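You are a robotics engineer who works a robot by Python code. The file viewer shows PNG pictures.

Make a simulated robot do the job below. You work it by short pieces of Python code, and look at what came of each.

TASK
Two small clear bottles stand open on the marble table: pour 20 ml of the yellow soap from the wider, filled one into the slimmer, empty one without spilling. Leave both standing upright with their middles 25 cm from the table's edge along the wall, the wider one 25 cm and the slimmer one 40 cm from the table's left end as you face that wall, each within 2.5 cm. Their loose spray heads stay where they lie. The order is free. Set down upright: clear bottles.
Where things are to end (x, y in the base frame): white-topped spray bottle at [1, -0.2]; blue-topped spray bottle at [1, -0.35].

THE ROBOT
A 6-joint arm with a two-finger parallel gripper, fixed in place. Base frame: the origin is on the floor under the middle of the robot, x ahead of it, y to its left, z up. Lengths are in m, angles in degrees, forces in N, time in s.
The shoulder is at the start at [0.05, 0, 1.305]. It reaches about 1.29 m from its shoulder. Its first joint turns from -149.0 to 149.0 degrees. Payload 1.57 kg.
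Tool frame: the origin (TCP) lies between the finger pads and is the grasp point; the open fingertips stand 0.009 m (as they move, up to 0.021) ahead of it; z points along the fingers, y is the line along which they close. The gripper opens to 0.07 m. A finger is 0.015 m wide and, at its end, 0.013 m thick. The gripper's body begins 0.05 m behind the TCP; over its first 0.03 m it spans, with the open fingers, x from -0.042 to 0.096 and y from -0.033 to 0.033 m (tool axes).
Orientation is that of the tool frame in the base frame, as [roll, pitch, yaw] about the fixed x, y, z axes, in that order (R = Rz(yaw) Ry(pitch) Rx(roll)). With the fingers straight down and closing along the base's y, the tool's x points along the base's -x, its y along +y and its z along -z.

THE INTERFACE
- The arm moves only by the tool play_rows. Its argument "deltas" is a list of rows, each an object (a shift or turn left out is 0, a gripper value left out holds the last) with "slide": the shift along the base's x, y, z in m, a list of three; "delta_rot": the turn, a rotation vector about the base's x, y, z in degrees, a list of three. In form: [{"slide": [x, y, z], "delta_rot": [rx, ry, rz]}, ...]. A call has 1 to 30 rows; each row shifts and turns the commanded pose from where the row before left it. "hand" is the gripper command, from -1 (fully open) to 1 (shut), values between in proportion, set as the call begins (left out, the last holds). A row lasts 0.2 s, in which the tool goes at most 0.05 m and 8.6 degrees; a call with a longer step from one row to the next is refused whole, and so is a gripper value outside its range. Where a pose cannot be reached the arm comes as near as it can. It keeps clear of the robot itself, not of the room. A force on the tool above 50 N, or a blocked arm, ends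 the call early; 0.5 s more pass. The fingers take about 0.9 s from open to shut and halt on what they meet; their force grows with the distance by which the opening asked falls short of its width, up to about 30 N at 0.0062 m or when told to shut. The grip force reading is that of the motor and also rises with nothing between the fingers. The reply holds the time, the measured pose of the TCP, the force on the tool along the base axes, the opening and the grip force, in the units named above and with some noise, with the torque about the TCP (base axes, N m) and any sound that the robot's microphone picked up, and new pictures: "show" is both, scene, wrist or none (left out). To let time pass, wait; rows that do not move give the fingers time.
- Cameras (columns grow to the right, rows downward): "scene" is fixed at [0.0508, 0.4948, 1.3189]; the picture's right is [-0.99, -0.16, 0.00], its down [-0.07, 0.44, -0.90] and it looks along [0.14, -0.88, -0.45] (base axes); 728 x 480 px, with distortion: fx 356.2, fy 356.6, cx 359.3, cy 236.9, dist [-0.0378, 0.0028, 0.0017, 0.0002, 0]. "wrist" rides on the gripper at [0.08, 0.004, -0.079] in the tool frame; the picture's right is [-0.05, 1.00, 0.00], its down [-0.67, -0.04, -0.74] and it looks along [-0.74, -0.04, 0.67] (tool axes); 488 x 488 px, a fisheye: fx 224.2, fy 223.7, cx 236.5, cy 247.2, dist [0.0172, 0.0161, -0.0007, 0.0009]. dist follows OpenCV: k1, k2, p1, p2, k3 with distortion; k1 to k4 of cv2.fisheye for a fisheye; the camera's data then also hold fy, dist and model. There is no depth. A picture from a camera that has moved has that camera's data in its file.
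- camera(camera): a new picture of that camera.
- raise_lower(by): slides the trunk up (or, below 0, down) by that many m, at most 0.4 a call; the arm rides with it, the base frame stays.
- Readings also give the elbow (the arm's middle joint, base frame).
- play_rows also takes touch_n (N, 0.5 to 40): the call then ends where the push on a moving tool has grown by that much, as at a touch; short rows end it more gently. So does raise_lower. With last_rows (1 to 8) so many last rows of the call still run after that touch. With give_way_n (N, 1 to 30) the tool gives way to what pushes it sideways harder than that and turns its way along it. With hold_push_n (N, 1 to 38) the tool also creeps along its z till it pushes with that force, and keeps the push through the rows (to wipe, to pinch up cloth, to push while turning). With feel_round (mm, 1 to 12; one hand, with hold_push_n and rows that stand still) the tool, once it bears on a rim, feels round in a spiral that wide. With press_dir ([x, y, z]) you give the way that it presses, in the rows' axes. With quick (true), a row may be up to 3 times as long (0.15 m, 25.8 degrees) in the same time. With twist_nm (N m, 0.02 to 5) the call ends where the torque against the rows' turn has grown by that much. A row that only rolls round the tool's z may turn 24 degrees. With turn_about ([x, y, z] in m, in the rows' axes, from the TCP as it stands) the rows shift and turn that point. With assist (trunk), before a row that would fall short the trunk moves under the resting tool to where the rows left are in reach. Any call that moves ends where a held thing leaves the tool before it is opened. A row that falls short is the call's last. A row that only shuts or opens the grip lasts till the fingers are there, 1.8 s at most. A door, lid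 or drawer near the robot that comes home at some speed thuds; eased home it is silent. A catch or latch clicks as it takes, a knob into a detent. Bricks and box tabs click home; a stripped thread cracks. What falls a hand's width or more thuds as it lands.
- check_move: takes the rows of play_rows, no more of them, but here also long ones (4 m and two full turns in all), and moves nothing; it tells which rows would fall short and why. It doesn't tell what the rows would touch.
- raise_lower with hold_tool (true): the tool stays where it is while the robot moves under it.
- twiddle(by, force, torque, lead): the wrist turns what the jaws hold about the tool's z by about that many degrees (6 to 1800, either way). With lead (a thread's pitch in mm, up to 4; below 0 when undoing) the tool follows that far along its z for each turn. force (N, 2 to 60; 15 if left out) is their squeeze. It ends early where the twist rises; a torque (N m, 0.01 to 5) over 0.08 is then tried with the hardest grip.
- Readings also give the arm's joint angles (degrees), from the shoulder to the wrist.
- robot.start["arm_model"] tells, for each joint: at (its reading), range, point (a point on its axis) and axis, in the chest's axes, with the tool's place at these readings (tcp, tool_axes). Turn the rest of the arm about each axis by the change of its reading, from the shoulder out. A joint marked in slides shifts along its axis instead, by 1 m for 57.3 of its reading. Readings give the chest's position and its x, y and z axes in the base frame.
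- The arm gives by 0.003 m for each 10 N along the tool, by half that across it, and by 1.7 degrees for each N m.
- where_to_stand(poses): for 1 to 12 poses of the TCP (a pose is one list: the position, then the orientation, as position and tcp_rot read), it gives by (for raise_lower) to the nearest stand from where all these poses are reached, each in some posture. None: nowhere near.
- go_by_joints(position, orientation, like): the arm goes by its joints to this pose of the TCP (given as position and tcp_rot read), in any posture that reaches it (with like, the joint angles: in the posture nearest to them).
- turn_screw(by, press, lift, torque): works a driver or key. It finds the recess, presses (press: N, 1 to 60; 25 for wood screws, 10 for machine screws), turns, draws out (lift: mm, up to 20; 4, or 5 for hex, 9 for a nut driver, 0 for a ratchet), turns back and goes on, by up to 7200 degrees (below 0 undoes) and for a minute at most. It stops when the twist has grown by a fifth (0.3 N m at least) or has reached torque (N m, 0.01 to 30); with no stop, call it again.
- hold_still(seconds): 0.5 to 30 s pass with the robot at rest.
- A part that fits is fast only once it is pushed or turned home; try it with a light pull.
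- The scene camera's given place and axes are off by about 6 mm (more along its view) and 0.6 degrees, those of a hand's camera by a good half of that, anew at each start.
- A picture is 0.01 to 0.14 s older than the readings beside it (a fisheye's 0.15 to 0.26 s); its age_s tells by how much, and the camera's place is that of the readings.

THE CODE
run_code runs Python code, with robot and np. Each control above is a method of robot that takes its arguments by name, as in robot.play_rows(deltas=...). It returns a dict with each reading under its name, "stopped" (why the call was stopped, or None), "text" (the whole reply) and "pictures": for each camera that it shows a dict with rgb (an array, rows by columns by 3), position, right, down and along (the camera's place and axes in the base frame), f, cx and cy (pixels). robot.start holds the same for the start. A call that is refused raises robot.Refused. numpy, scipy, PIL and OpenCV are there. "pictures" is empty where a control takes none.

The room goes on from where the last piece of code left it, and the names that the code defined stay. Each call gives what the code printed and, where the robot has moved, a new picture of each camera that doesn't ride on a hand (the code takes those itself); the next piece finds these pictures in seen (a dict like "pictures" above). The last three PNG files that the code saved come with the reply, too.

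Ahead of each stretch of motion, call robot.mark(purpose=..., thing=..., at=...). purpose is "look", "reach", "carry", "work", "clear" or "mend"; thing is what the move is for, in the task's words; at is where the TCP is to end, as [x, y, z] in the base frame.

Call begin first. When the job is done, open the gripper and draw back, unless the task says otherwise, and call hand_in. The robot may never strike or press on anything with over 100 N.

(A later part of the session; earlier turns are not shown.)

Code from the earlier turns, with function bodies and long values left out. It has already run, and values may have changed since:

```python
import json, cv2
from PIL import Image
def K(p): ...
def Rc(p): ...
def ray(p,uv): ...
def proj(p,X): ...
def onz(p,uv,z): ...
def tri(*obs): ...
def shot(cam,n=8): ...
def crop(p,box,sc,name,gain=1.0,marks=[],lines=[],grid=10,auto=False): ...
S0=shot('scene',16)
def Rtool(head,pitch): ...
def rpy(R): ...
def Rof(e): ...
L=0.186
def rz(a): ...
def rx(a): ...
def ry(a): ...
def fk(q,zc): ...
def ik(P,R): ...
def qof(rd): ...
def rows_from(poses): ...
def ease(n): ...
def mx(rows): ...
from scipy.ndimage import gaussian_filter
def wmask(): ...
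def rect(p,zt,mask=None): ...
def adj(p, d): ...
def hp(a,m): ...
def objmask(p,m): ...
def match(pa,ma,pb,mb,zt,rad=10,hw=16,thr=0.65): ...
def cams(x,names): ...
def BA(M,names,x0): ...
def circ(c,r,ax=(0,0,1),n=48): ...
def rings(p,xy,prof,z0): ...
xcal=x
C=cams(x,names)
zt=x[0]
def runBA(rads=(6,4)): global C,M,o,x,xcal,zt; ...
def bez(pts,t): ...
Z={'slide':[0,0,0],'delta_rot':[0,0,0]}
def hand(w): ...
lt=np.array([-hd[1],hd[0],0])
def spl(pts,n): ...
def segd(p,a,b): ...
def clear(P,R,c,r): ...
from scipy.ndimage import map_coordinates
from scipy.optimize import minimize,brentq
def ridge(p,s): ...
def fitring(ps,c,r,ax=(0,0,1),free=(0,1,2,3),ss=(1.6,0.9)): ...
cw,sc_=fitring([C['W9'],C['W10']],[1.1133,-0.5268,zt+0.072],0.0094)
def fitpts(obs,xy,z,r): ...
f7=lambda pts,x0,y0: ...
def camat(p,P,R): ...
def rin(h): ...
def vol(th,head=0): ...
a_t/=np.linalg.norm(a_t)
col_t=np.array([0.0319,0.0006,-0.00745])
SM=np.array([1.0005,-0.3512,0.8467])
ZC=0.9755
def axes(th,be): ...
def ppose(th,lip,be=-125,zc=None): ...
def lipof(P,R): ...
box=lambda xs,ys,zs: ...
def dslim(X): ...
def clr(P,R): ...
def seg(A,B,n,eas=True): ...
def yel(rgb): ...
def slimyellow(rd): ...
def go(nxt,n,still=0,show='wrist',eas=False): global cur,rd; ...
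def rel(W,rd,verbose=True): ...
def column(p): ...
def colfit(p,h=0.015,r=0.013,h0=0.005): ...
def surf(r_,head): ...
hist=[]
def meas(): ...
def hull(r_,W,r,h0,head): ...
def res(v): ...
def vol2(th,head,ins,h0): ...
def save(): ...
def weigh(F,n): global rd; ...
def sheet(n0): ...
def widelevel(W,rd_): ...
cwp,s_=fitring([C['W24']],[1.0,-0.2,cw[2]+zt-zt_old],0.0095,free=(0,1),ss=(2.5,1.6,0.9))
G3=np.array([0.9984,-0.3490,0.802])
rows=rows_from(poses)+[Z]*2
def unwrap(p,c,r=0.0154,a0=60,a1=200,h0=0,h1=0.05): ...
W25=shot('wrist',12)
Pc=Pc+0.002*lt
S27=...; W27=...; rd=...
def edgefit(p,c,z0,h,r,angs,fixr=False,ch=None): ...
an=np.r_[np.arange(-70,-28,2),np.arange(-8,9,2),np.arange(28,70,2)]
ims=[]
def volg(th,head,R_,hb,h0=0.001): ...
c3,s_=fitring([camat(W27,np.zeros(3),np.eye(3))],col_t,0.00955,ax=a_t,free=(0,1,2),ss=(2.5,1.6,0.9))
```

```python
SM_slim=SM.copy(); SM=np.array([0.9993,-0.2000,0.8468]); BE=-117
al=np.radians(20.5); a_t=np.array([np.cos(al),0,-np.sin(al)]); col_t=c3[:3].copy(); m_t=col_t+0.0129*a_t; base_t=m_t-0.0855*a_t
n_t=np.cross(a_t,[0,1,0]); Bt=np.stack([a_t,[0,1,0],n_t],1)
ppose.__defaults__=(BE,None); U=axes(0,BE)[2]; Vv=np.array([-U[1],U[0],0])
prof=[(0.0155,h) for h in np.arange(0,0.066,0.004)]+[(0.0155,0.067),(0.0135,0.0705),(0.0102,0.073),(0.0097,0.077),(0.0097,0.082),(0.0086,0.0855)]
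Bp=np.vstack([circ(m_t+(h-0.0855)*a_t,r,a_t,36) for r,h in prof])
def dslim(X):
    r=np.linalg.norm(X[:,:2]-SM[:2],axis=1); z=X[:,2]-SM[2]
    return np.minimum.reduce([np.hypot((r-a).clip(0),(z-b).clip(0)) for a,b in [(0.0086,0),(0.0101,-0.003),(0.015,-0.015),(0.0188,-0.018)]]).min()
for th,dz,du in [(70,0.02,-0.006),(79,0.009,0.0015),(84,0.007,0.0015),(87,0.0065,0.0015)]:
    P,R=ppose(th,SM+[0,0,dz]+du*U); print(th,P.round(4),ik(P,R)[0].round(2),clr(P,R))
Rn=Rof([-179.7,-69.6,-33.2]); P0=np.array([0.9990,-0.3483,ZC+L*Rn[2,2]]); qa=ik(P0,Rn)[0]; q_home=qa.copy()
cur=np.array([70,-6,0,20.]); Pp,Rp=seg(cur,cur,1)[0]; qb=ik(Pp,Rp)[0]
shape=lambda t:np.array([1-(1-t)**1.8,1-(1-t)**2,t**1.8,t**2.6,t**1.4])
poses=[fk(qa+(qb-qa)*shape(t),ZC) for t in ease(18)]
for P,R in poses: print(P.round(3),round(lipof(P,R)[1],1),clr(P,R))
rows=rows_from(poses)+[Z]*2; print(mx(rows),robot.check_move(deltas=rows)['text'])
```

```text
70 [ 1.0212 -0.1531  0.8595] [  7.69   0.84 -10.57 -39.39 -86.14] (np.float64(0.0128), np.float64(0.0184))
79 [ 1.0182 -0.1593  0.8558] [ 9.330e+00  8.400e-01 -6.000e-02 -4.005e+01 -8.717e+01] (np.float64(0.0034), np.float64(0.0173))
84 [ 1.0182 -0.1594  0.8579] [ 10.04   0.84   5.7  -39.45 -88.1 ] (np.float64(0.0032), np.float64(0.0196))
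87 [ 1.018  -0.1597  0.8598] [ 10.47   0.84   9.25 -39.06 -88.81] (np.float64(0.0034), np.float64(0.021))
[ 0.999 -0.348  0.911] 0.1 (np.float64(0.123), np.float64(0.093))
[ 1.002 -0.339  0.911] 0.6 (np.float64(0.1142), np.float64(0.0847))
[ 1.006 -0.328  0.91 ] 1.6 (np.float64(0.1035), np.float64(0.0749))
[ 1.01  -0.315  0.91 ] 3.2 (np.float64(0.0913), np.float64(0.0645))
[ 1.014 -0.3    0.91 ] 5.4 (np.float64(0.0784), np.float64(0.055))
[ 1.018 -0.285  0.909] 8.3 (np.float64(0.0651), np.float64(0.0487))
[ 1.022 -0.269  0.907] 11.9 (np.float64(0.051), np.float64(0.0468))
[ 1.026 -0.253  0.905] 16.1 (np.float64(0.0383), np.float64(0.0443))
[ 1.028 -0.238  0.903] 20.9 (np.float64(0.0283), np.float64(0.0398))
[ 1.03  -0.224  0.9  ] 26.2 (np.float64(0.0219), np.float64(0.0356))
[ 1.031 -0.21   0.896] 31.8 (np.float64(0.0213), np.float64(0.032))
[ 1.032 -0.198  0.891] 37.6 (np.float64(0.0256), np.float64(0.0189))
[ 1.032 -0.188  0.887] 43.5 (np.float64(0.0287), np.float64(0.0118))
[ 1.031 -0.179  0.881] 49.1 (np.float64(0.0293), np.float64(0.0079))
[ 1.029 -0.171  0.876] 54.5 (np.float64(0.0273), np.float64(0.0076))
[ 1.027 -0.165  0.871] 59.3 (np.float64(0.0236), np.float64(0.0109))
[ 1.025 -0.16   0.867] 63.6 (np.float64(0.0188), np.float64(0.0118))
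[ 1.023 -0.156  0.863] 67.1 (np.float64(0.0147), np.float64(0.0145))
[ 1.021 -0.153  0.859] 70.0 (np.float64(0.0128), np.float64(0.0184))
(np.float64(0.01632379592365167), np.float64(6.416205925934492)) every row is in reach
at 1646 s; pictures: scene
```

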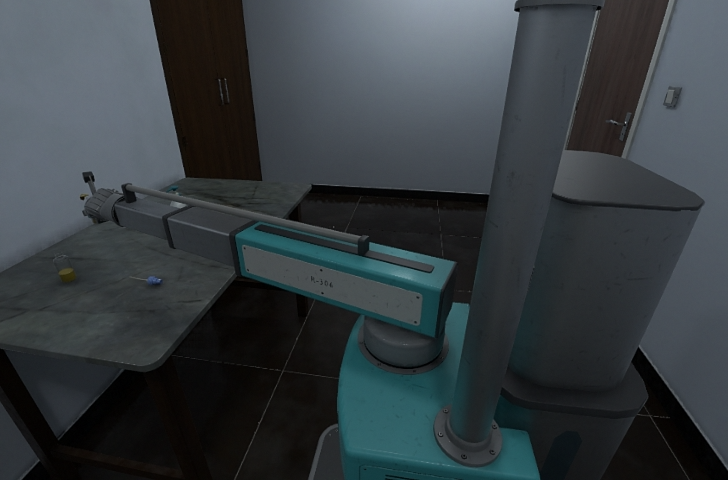

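```python
shape=lambda t:np.array([1-(1-t)**3.0,1-(1-t)**2,t**1.8,t**2.6,t**1.4])
poses=[fk(qa+(qb-qa)*shape(t),ZC) for t in ease(19)]; mc=min(min(clr(*q)) for q in poses); print([clr(*q) for q in poses])
rows=rows_from(poses)+[Z]*3; ck=robot.check_move(deltas=rows)['text']; print(mx(rows),ck)
if mc>0.012 and ck.startswith('every'):
    robot.mark(purpose='mend',thing='slimmer clear bottle (pour the excess soap back into the wider one)',at=Pp.tolist())
    rd=robot.play_rows(deltas=rows); print(rd['text']); rd28=rd
    W28=shot('wrist',6); S28=shot('scene',6); p,c,e=rel(W28,rd)
    w,s2=fitring([camat(W28,np.zeros(3),np.eye(3))],col_t,0.00955,ax=a_t,free=(0,1,2)); print('slip',((w[:3]-col_t)*1e3).round(2),s2)
    crop(p,(130,60,430,340),4,'a.png',gain=1.5,grid=20,lines=rings(p,SM,[(0.0085,0.0857),(0.0179,0.0279)],zt))
    ps=adj(S28,xcal[1:7]); crop(ps,(10,220,100,295),11,'b.png',gain=2.2,grid=5)
```

```text
[(np.float64(0.123), np.float64(0.093)), (np.float64(0.1097), np.float64(0.0804)), (np.float64(0.0946), np.float64(0.0668)), (np.float64(0.079), np.float64(0.0545)), (np.float64(0.0635), np.float64(0.0465)), (np.float64(0.0482), np.float64(0.0449)), (np.float64(0.036), np.float64(0.0435)), (np.float64(0.0282), np.float64(0.0405)), (np.float64(0.0246), np.float64(0.0375)), (np.float64(0.0257), np.float64(0.0354)), (np.float64(0.0302), np.float64(0.0288)), (np.float64(0.0347), np.float64(0.022)), (np.float64(0.0367), np.float64(0.016)), (np.float64(0.0361), np.float64(0.0137)), (np.float64(0.0335), np.float64(0.0123)), (np.float64(0.0293), np.float64(0.0108)), (np.float64(0.0241), np.float64(0.0136)), (np.float64(0.0188), np.float64(0.0129)), (np.float64(0.0148), np.float64(0.015)), (np.float64(0.0128), np.float64(0.0184))]
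(np.float64(0.019494987605017142), np.float64(6.183357764633767)) every row is in reach
at 1646 s; pictures: scene
```

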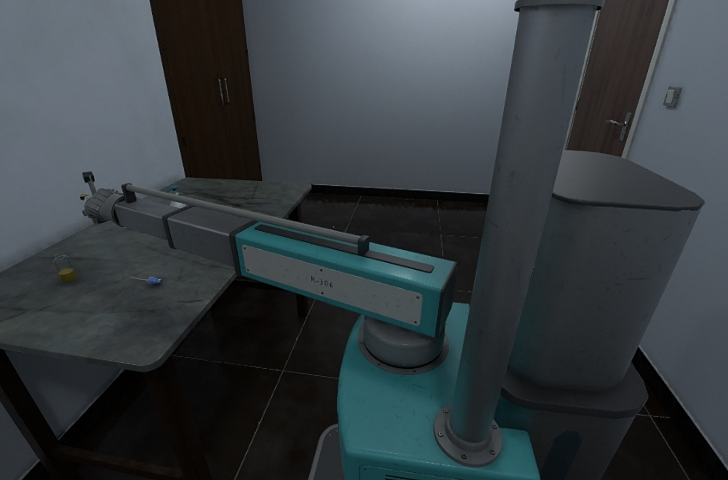

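```python
shape=lambda t:np.array([1-(1-t)**3.0,1-(1-t)**2,t**1.3,t**3.0,t**1.4])
poses=[fk(qa+(qb-qa)*shape(t),ZC) for t in ease(19)]; mc=min(min(clr(*q)) for q in poses); print(mc,max(lipof(*q)[1] for q in poses))
rows=rows_from(poses)+[Z]*3; ck=robot.check_move(deltas=rows)['text']; print(mx(rows),ck)
if mc>0.0105 and ck.startswith('every'):
    robot.mark(purpose='mend',thing='slimmer clear bottle (pour the excess soap back into the wider one)',at=Pp.tolist())
    rd=robot.play_rows(deltas=rows); print(rd['text']); rd28=rd
    W28=shot('wrist',6); S28=shot('scene',6); p,c,e=rel(W28,rd)
    w,s2=fitring([camat(W28,np.zeros(3),np.eye(3))],col_t,0.00955,ax=a_t,free=(0,1,2)); print('slip',((w[:3]-col_t)*1e3).round(2),s2)
    crop(p,(130,60,430,340),4,'a.png',gain=1.5,grid=20,lines=rings(p,SM,[(0.0085,0.0857),(0.0179,0.0279)],zt))
    ps=adj(S28,xcal[1:7]); crop(ps,(10,220,100,295),11,'b.png',gain=2.2,grid=5)
```

```text
0.0128 70.00000000000001
(np.float64(0.020062786982535417), np.float64(5.931558477431087)) every row is in reach
t: 1650.0
position: [1.0208, -0.1539, 0.8588]
tcp_rot: [-129.1, -7.6, -100.0]
wrist_force: [-0.1, 0.4, -0.9]
mean force: [-0.37, -0.01, -0.45]
moment: [-0.01, -0.03, 0.04]
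gripper_width: 0.0301
finger_force: 11.6
joint angles: [7.8, 0.0, 10.5, 10.1, -10.4, -39.4, -86.4]
elbow: [0.7807, -0.1005, 0.9765]
joints allow a turn about the tool's z of: [260.0, -80.0]
trunk travel left (down, up): [-0.471, 0.499]
chest position: [0.0003, -0.0005, 0.9765]
chest axes: [[1.0, 0.0, -0.0002], [0.0, 1.0, 0.0], [0.0002, 0.0, 1.0]]
t 1650.0 tilt 69.95 lip-mouth [-5.8  0.2 21. ] 16.7
slip [ 0.14  0.07 -0.04] 11.188043803057214
at 1652 s; pictures: scene, a.png, b.png
```

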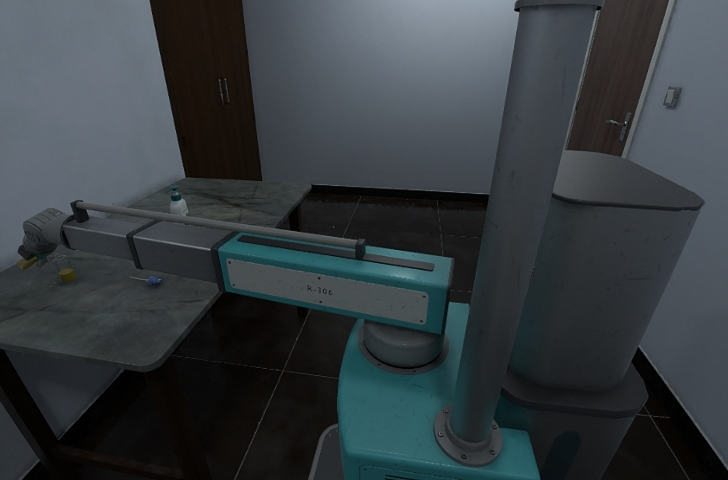

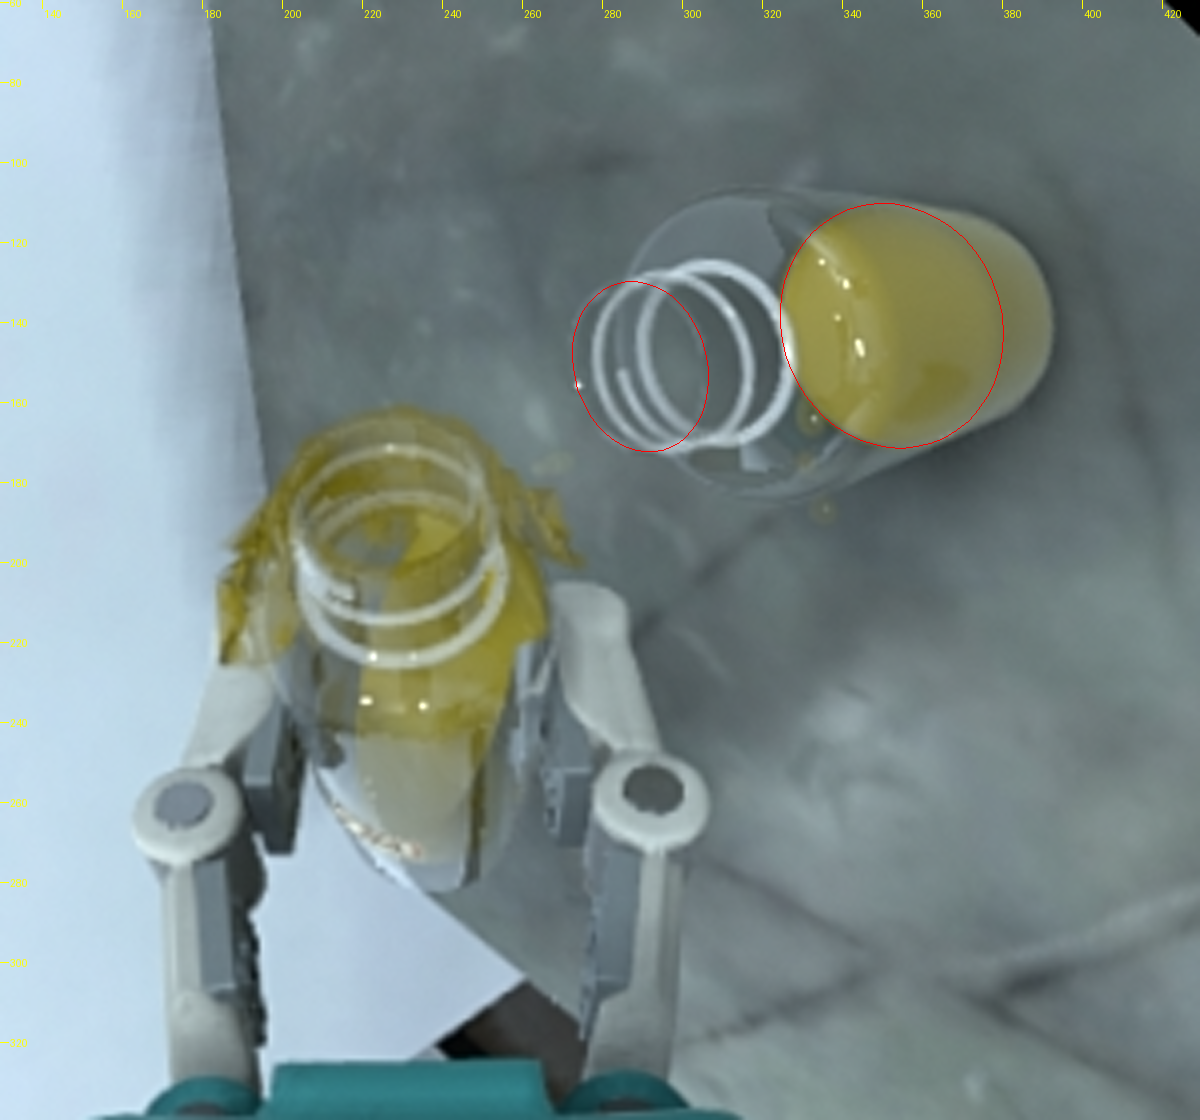

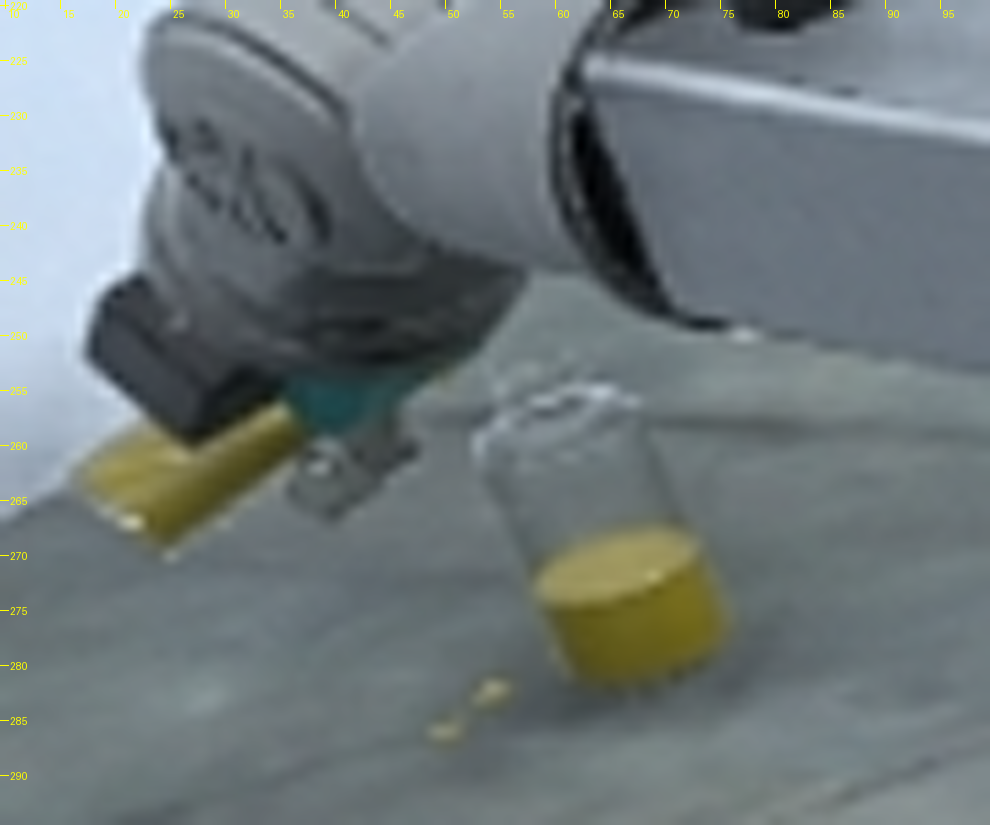

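```python
def colfit2(p):
    Y=gaussian_filter(yel(p['rgb']),0.7); d=SM[:2]-p['position'][:2]; a0=np.arctan2(d[1],d[0]); far=np.radians(np.arange(-100,101,5))
    def sc(r,h):
        f=lambda rr:map_coordinates(Y,proj(p,np.c_[SM[0]+rr*np.cos(a0+far),SM[1]+rr*np.sin(a0+far),np.full(len(far),zt+h)])[:,::-1].T,order=1)
        return (f(r-0.0005)-f(r+0.0005)).mean()
    _,r,h=max((sc(r,h),r,h) for r in (0.0147,0.0153,0.0179) for h in np.arange(0.022,0.042,0.001))
    o=minimize(lambda v:-sc(v[0]*1e-3,v[1]*1e-3),[r*1e3,h*1e3],method='Nelder-Mead',options=dict(xatol=0.03))
    return o.x.round(2),round(-o.fun,2)
def meas():
    p,c,e=rel(rd['pictures']['wrist'],rd); f=colfit2(p); print('   level',f[0],f[1]); hist.append((rd['t'],f[0][1],p)); return f[0][1],e
print(colfit2(p))
robot.mark(purpose='mend',thing='slimmer clear bottle (pour the excess soap back into the wider one)',at=ppose(86.5,SM+[0,0,0.0065]+0.0015*U)[0].tolist())
n0=len(hist)
go([79,1.6,-0.2,8.2],7,3,eas=True); h,e=meas()
corr=np.array([1.8,0.2,8.5])-e
if np.abs(corr).max()<2.5:
    go(np.r_[83,cur[1:]+corr+[0,0,-1.2]],5,0); h,e=meas()
    go(cur+[3,0,0,-0.6],15,0); h,e=meas()
    for i in range(7):
        if h>=33 or rd['stopped']: break
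        rd=robot.play_rows(deltas=[Z]*3,show='wrist'); h,e=meas()
def sheet(n0):
    ims=[]
    for i in np.linspace(n0,len(hist)-1,6).astype(int):
        crop(hist[i][2],(185,60,410,285),3,'b.png',gain=1.5,grid=20); ims.append(np.array(Image.open('b.png')))
    Image.fromarray(np.vstack([np.hstack(ims[:3]),np.hstack(ims[3:])])).save('b.png')
sheet(n0)
S29=shot('scene',3); ps=adj(S29,xcal[1:7]); crop(ps,(10,230,90,295),13,'c.png',gain=2.2,grid=5,lines=rings(ps,cwp,[(0.0179,0.0332)],zt))
```

```text
(array([17.56, 28.88]), np.float64(0.18))
t 1654.5 tilt 78.87 lip-mouth [ 1.1 -0.7  9.1] 15.3
   level [17.39 29.09] 0.21
t 1656.3 tilt 82.92 lip-mouth [1.  0.5 7.2] 13.1
   level [17.28 28.86] 0.21
t 1659.8 tilt 85.99 lip-mouth [1.1 1.7 5.7] 13.5
   level [17.32 30.38] 0.22
t 1660.9 tilt 85.99 lip-mouth [1.1 1.7 6.4] 13.3
   level [17.62 30.02] 0.23
t 1661.9 tilt 85.99 lip-mouth [0.9 1.8 6.1] 14.1
   level [17.55 30.83] 0.22
t 1662.6 tilt 85.99 lip-mouth [0.9 1.8 6.1] 13.9
   level [17.5  30.91] 0.22
t 1663.3 tilt 85.99 lip-mouth [0.9 1.8 6.1] 13.8
   level [17.44 30.86] 0.22
t 1664.0 tilt 85.99 lip-mouth [0.9 1.8 6.2] 13.6
   level [17.44 30.82] 0.22
t 1664.7 tilt 85.99 lip-mouth [0.9 1.8 6.1] 13.4
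   level [17.43 30.8 ] 0.22
t 1665.4 tilt 85.99 lip-mouth [0.9 1.7 6.1] 13.8
   level [17.42 30.82] 0.22
at 1665 s; pictures: scene, c.png
```

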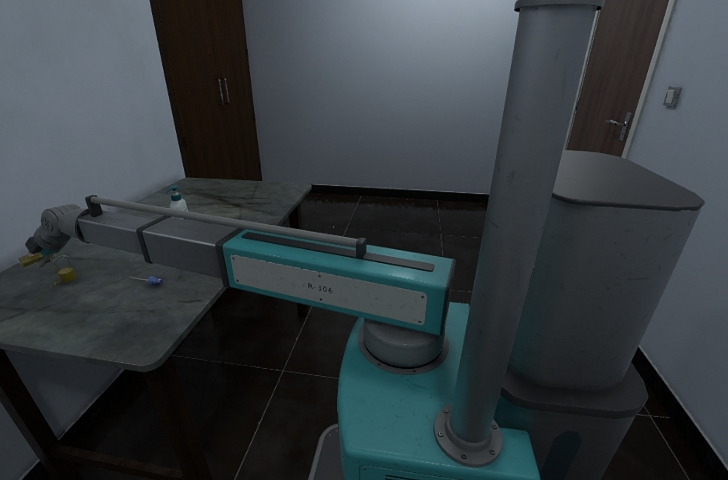

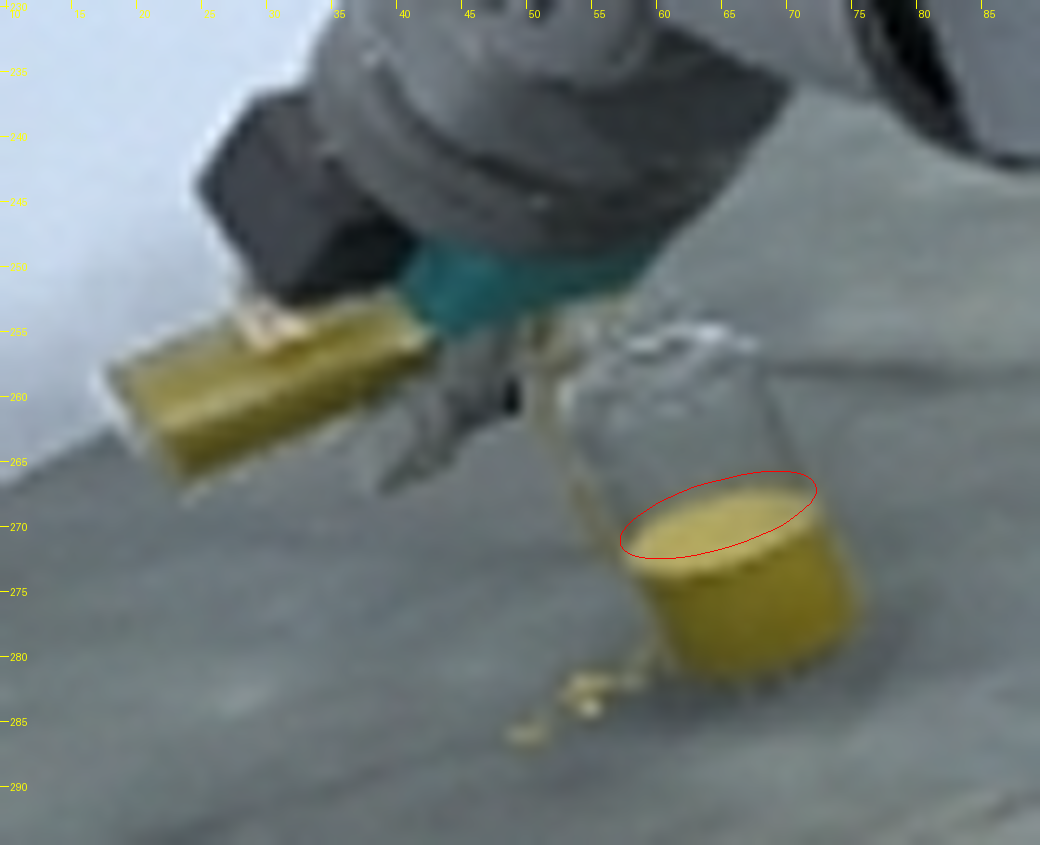

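```python
ims=[]
for i in [n0,n0+1,n0+2,n0+3,n0+4,len(hist)-1]:
    crop(hist[i][2],(185,70,410,250),4,'b.png',gain=1.6,grid=20); ims.append(np.array(Image.open('b.png')))
Image.fromarray(np.vstack(ims[:2])).save('a.png'); Image.fromarray(np.vstack(ims[2:4])).save('b.png'); Image.fromarray(np.vstack(ims[4:])).save('c.png')
```

```text
at 1665 s; pictures: a.png, b.png, c.png
```

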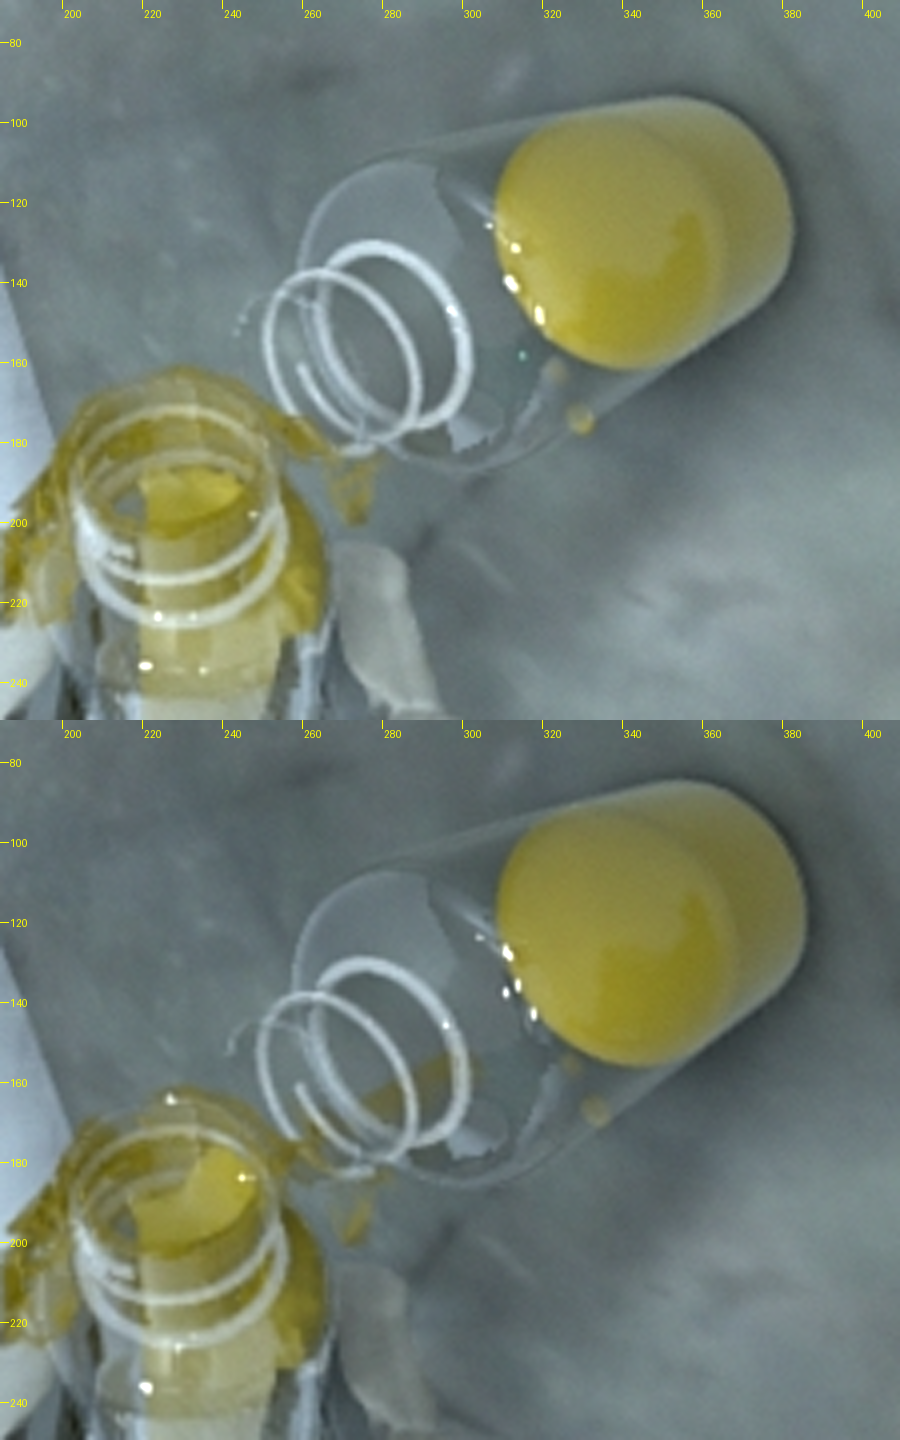

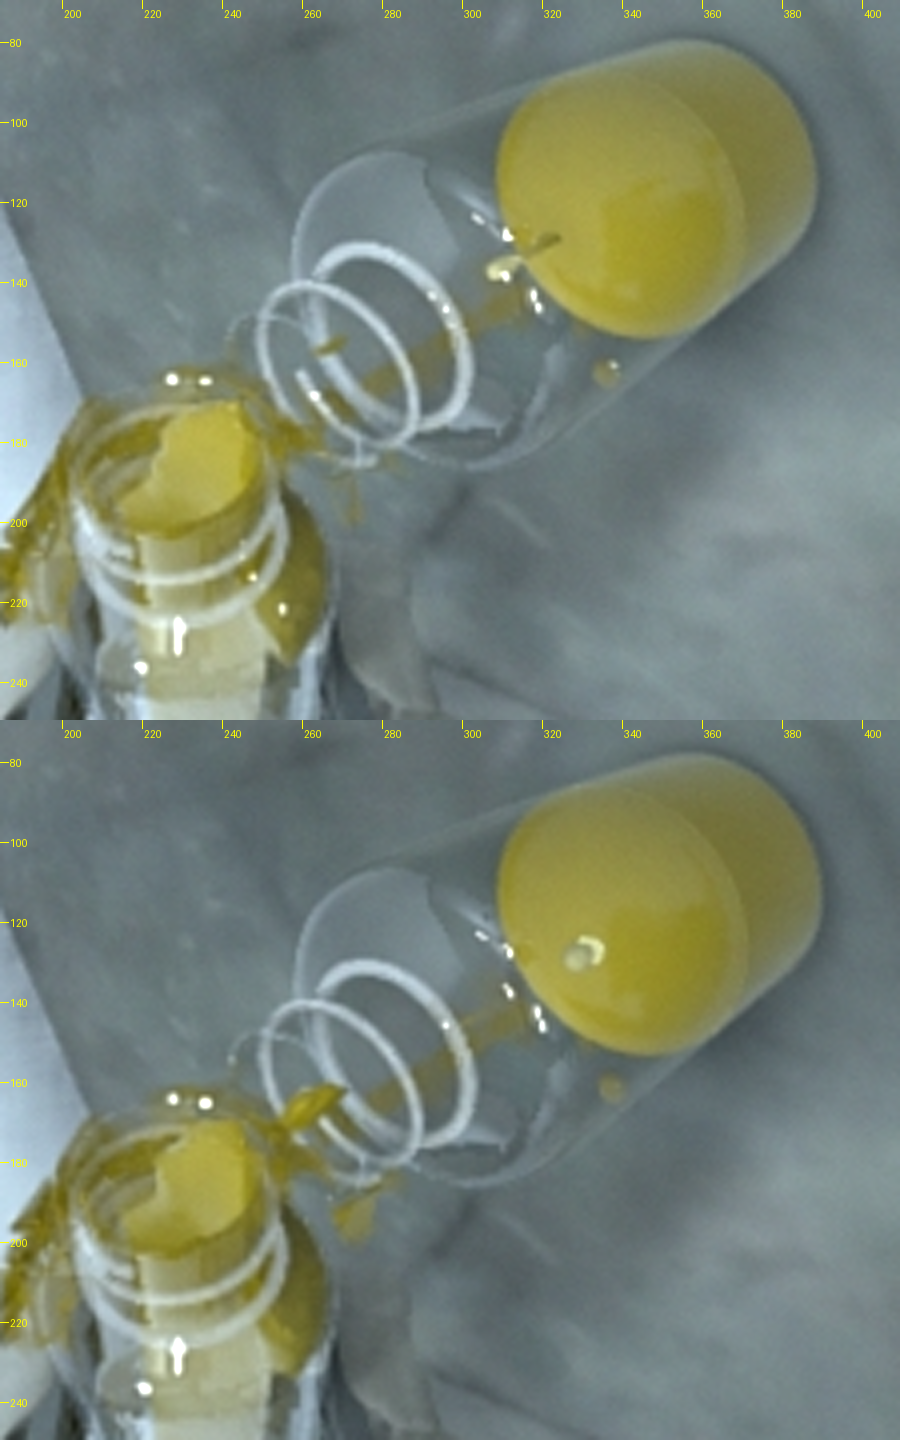

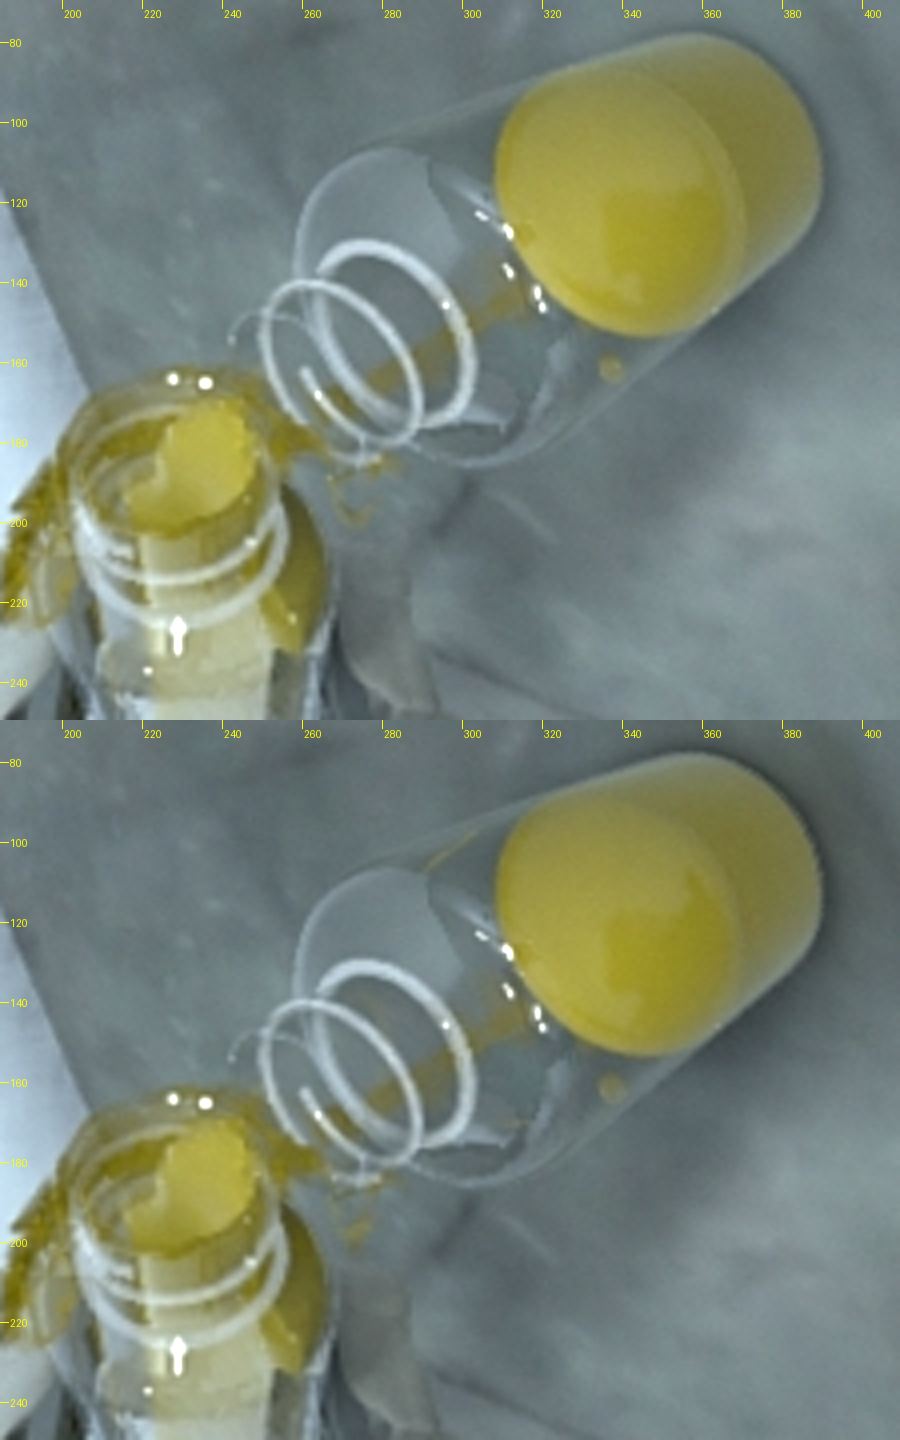

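```python
def scenelevel(S,c=None):
    ps=adj(S,xcal[1:7]); c=cwp if c is None else c; d=np.array(c[:2])-ps['position'][:2]; a0=np.arctan2(d[1],d[0]); g=ps['rgb'][...,0]
    def sc(h,an,sg):
        f=lambda hh_:map_coordinates(g,proj(ps,np.c_[c[0]+0.0179*np.cos(a0+an),c[1]+0.0179*np.sin(a0+an),np.full(len(an),zt+hh_)])[:,::-1].T,order=3)
        return sg*(f(h-0.0015)-f(h+0.0015)).mean()
    hs=np.arange(0.022,0.040,0.0001)
    return [round(hs[np.argmax([sc(h,np.radians(an),sg) for h in hs])]*1e3,1) for an,sg in [(np.arange(-50,51,4),1),(np.arange(130,231,4),-1)]]
print('ref',scenelevel(S27),scenelevel(S28),'after',scenelevel(S29))
F5=[]
for k in range(3):
    weigh(F5,2); S30=shot('scene',4); W30=shot('wrist',4); p,c,e=rel(W30,rd); print(scenelevel(S30),colfit2(p))
crop(p,(170,60,410,300),4,'b.png',gain=1.6,grid=20)
ps=adj(S30,xcal[1:7]); crop(ps,(10,230,90,295),13,'c.png',gain=2.2,grid=5,lines=rings(ps,cwp,[(0.0179,0.0332)],zt))
```

```text
ref [np.float64(27.4), np.float64(26.9)] [np.float64(27.0), np.float64(26.9)] after [np.float64(29.1), np.float64(29.3)]
1725.4 [-0.31 -0.3 ] n 2 mean [ 0.     0.04  -0.305] sd [0.042 0.014 0.007] grip 0.0301 11.5 80
t 1725.4 tilt 85.99 lip-mouth [1.  1.8 6.2] 13.2
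[np.float64(29.2), np.float64(29.3)] (array([17.45, 30.8 ]), np.float64(0.23))
1785.4 [-0.29 -0.29] n 4 mean [ 0.      0.015  -0.2975] sd [0.035 0.034 0.01 ] grip 0.0301 10.9 86
t 1785.4 tilt 85.99 lip-mouth [1.  1.7 6.2] 13.0
[np.float64(29.2), np.float64(29.3)] (array([17.42, 30.83]), np.float64(0.24))
1845.4 [-0.32 -0.31] n 6 mean [ 0.0017  0.02   -0.3033] sd [0.031 0.03  0.012] grip 0.0301 11.1 98
t 1845.4 tilt 85.99 lip-mouth [0.9 1.8 6.2] 13.6
[np.float64(29.2), np.float64(29.3)] (array([17.42, 30.82]), np.float64(0.24))
at 1845 s; pictures: scene, b.png, c.png
```

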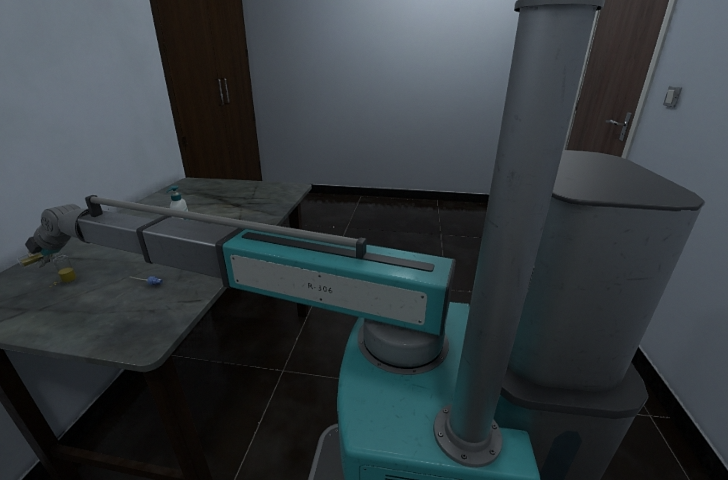

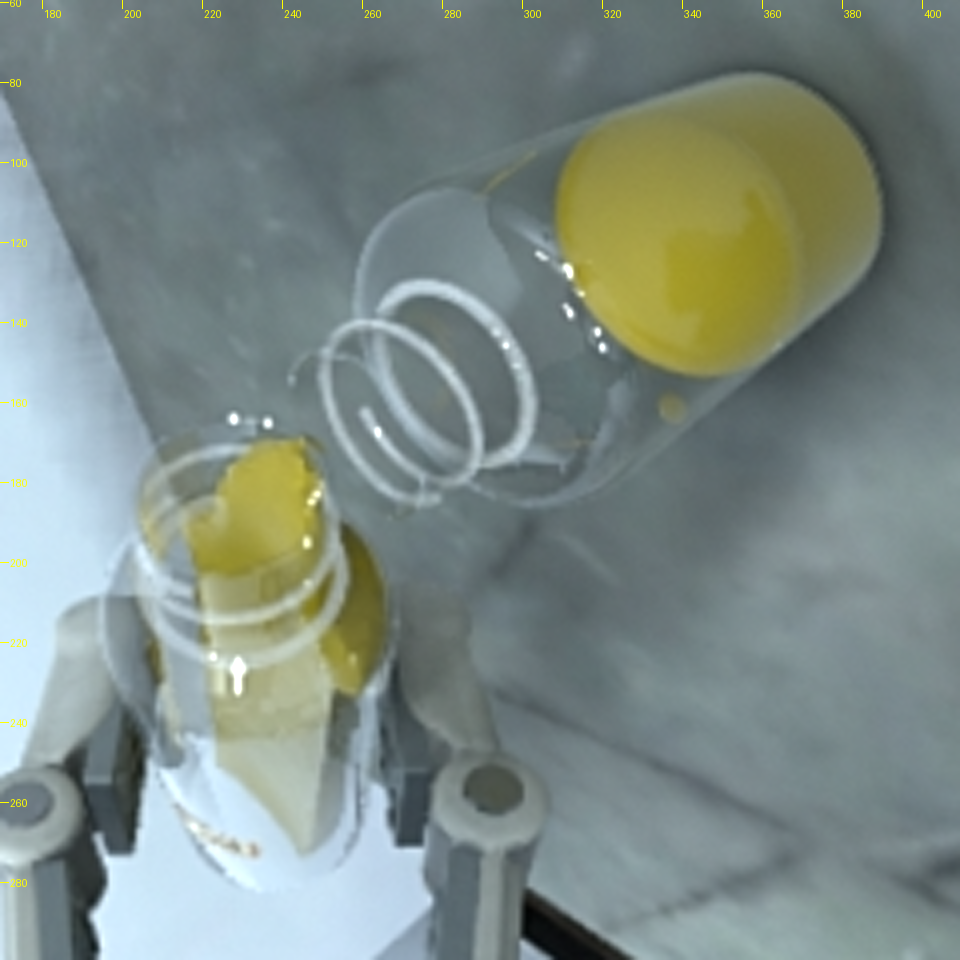

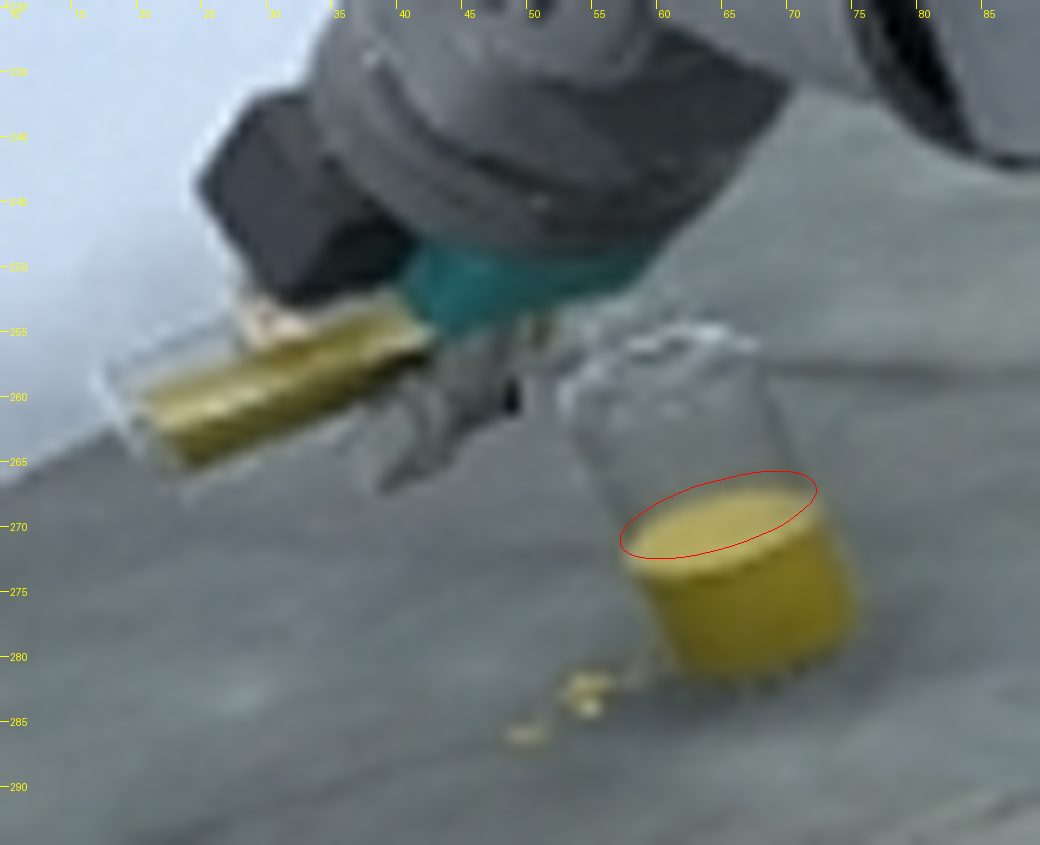

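```python
n0=len(hist)
go(cur+[0.7,0.4,-1.0,0],4,0); h,e=meas()
for i in range(3):
    rd=robot.play_rows(deltas=[Z]*6,show='wrist'); h,e=meas()
print(scenelevel(shot('scene',2)))
go(cur+[-10,0,0,2.6],5,8,eas=True); h,e=meas()
rd=robot.hold_still(seconds=2); rd31=rd
S31=shot('scene',4); W31=shot('wrist',4); p,c,e=rel(W31,rd); print(scenelevel(S31),colfit2(p))
ims=[]
for i in [n0+1,n0+3]:
    crop(hist[i][2],(185,70,410,290),3,'a.png',gain=1.6,grid=20); ims.append(np.array(Image.open('a.png')))
Image.fromarray(np.hstack(ims)).save('a.png')
crop(p,(170,60,410,300),4,'b.png',gain=1.6,grid=20)
ps=adj(S31,xcal[1:7]); crop(ps,(10,230,90,295),13,'c.png',gain=2.2,grid=5,lines=rings(ps,cwp,[(0.0179,0.0332)],zt))
```

```text
t 1846.5 tilt 86.43 lip-mouth [0.9 0.  5.4] 12.4
   level [17.33 31.34] 0.24
t 1847.8 tilt 86.43 lip-mouth [1.1 0.1 6.5] 12.0
   level [17.56 30.49] 0.24
t 1849.1 tilt 86.43 lip-mouth [1.  0.1 6.4] 13.0
   level [17.51 30.61] 0.24
t 1850.4 tilt 86.43 lip-mouth [1.  0.1 6.4] 13.0
   level [17.51 30.64] 0.24
[np.float64(29.2), np.float64(29.3)]
t 1853.1 tilt 76.57 lip-mouth [1.3 1.  9.1] 15.1
   level [17.45 31.29] 0.21
t 1855.5 tilt 76.57 lip-mouth [1.3 1.1 9. ] 14.7
[np.float64(29.0), np.float64(29.4)] (array([17.44, 31.3 ]), np.float64(0.21))
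at 1855 s; pictures: scene, a.png, b.png, c.png
```

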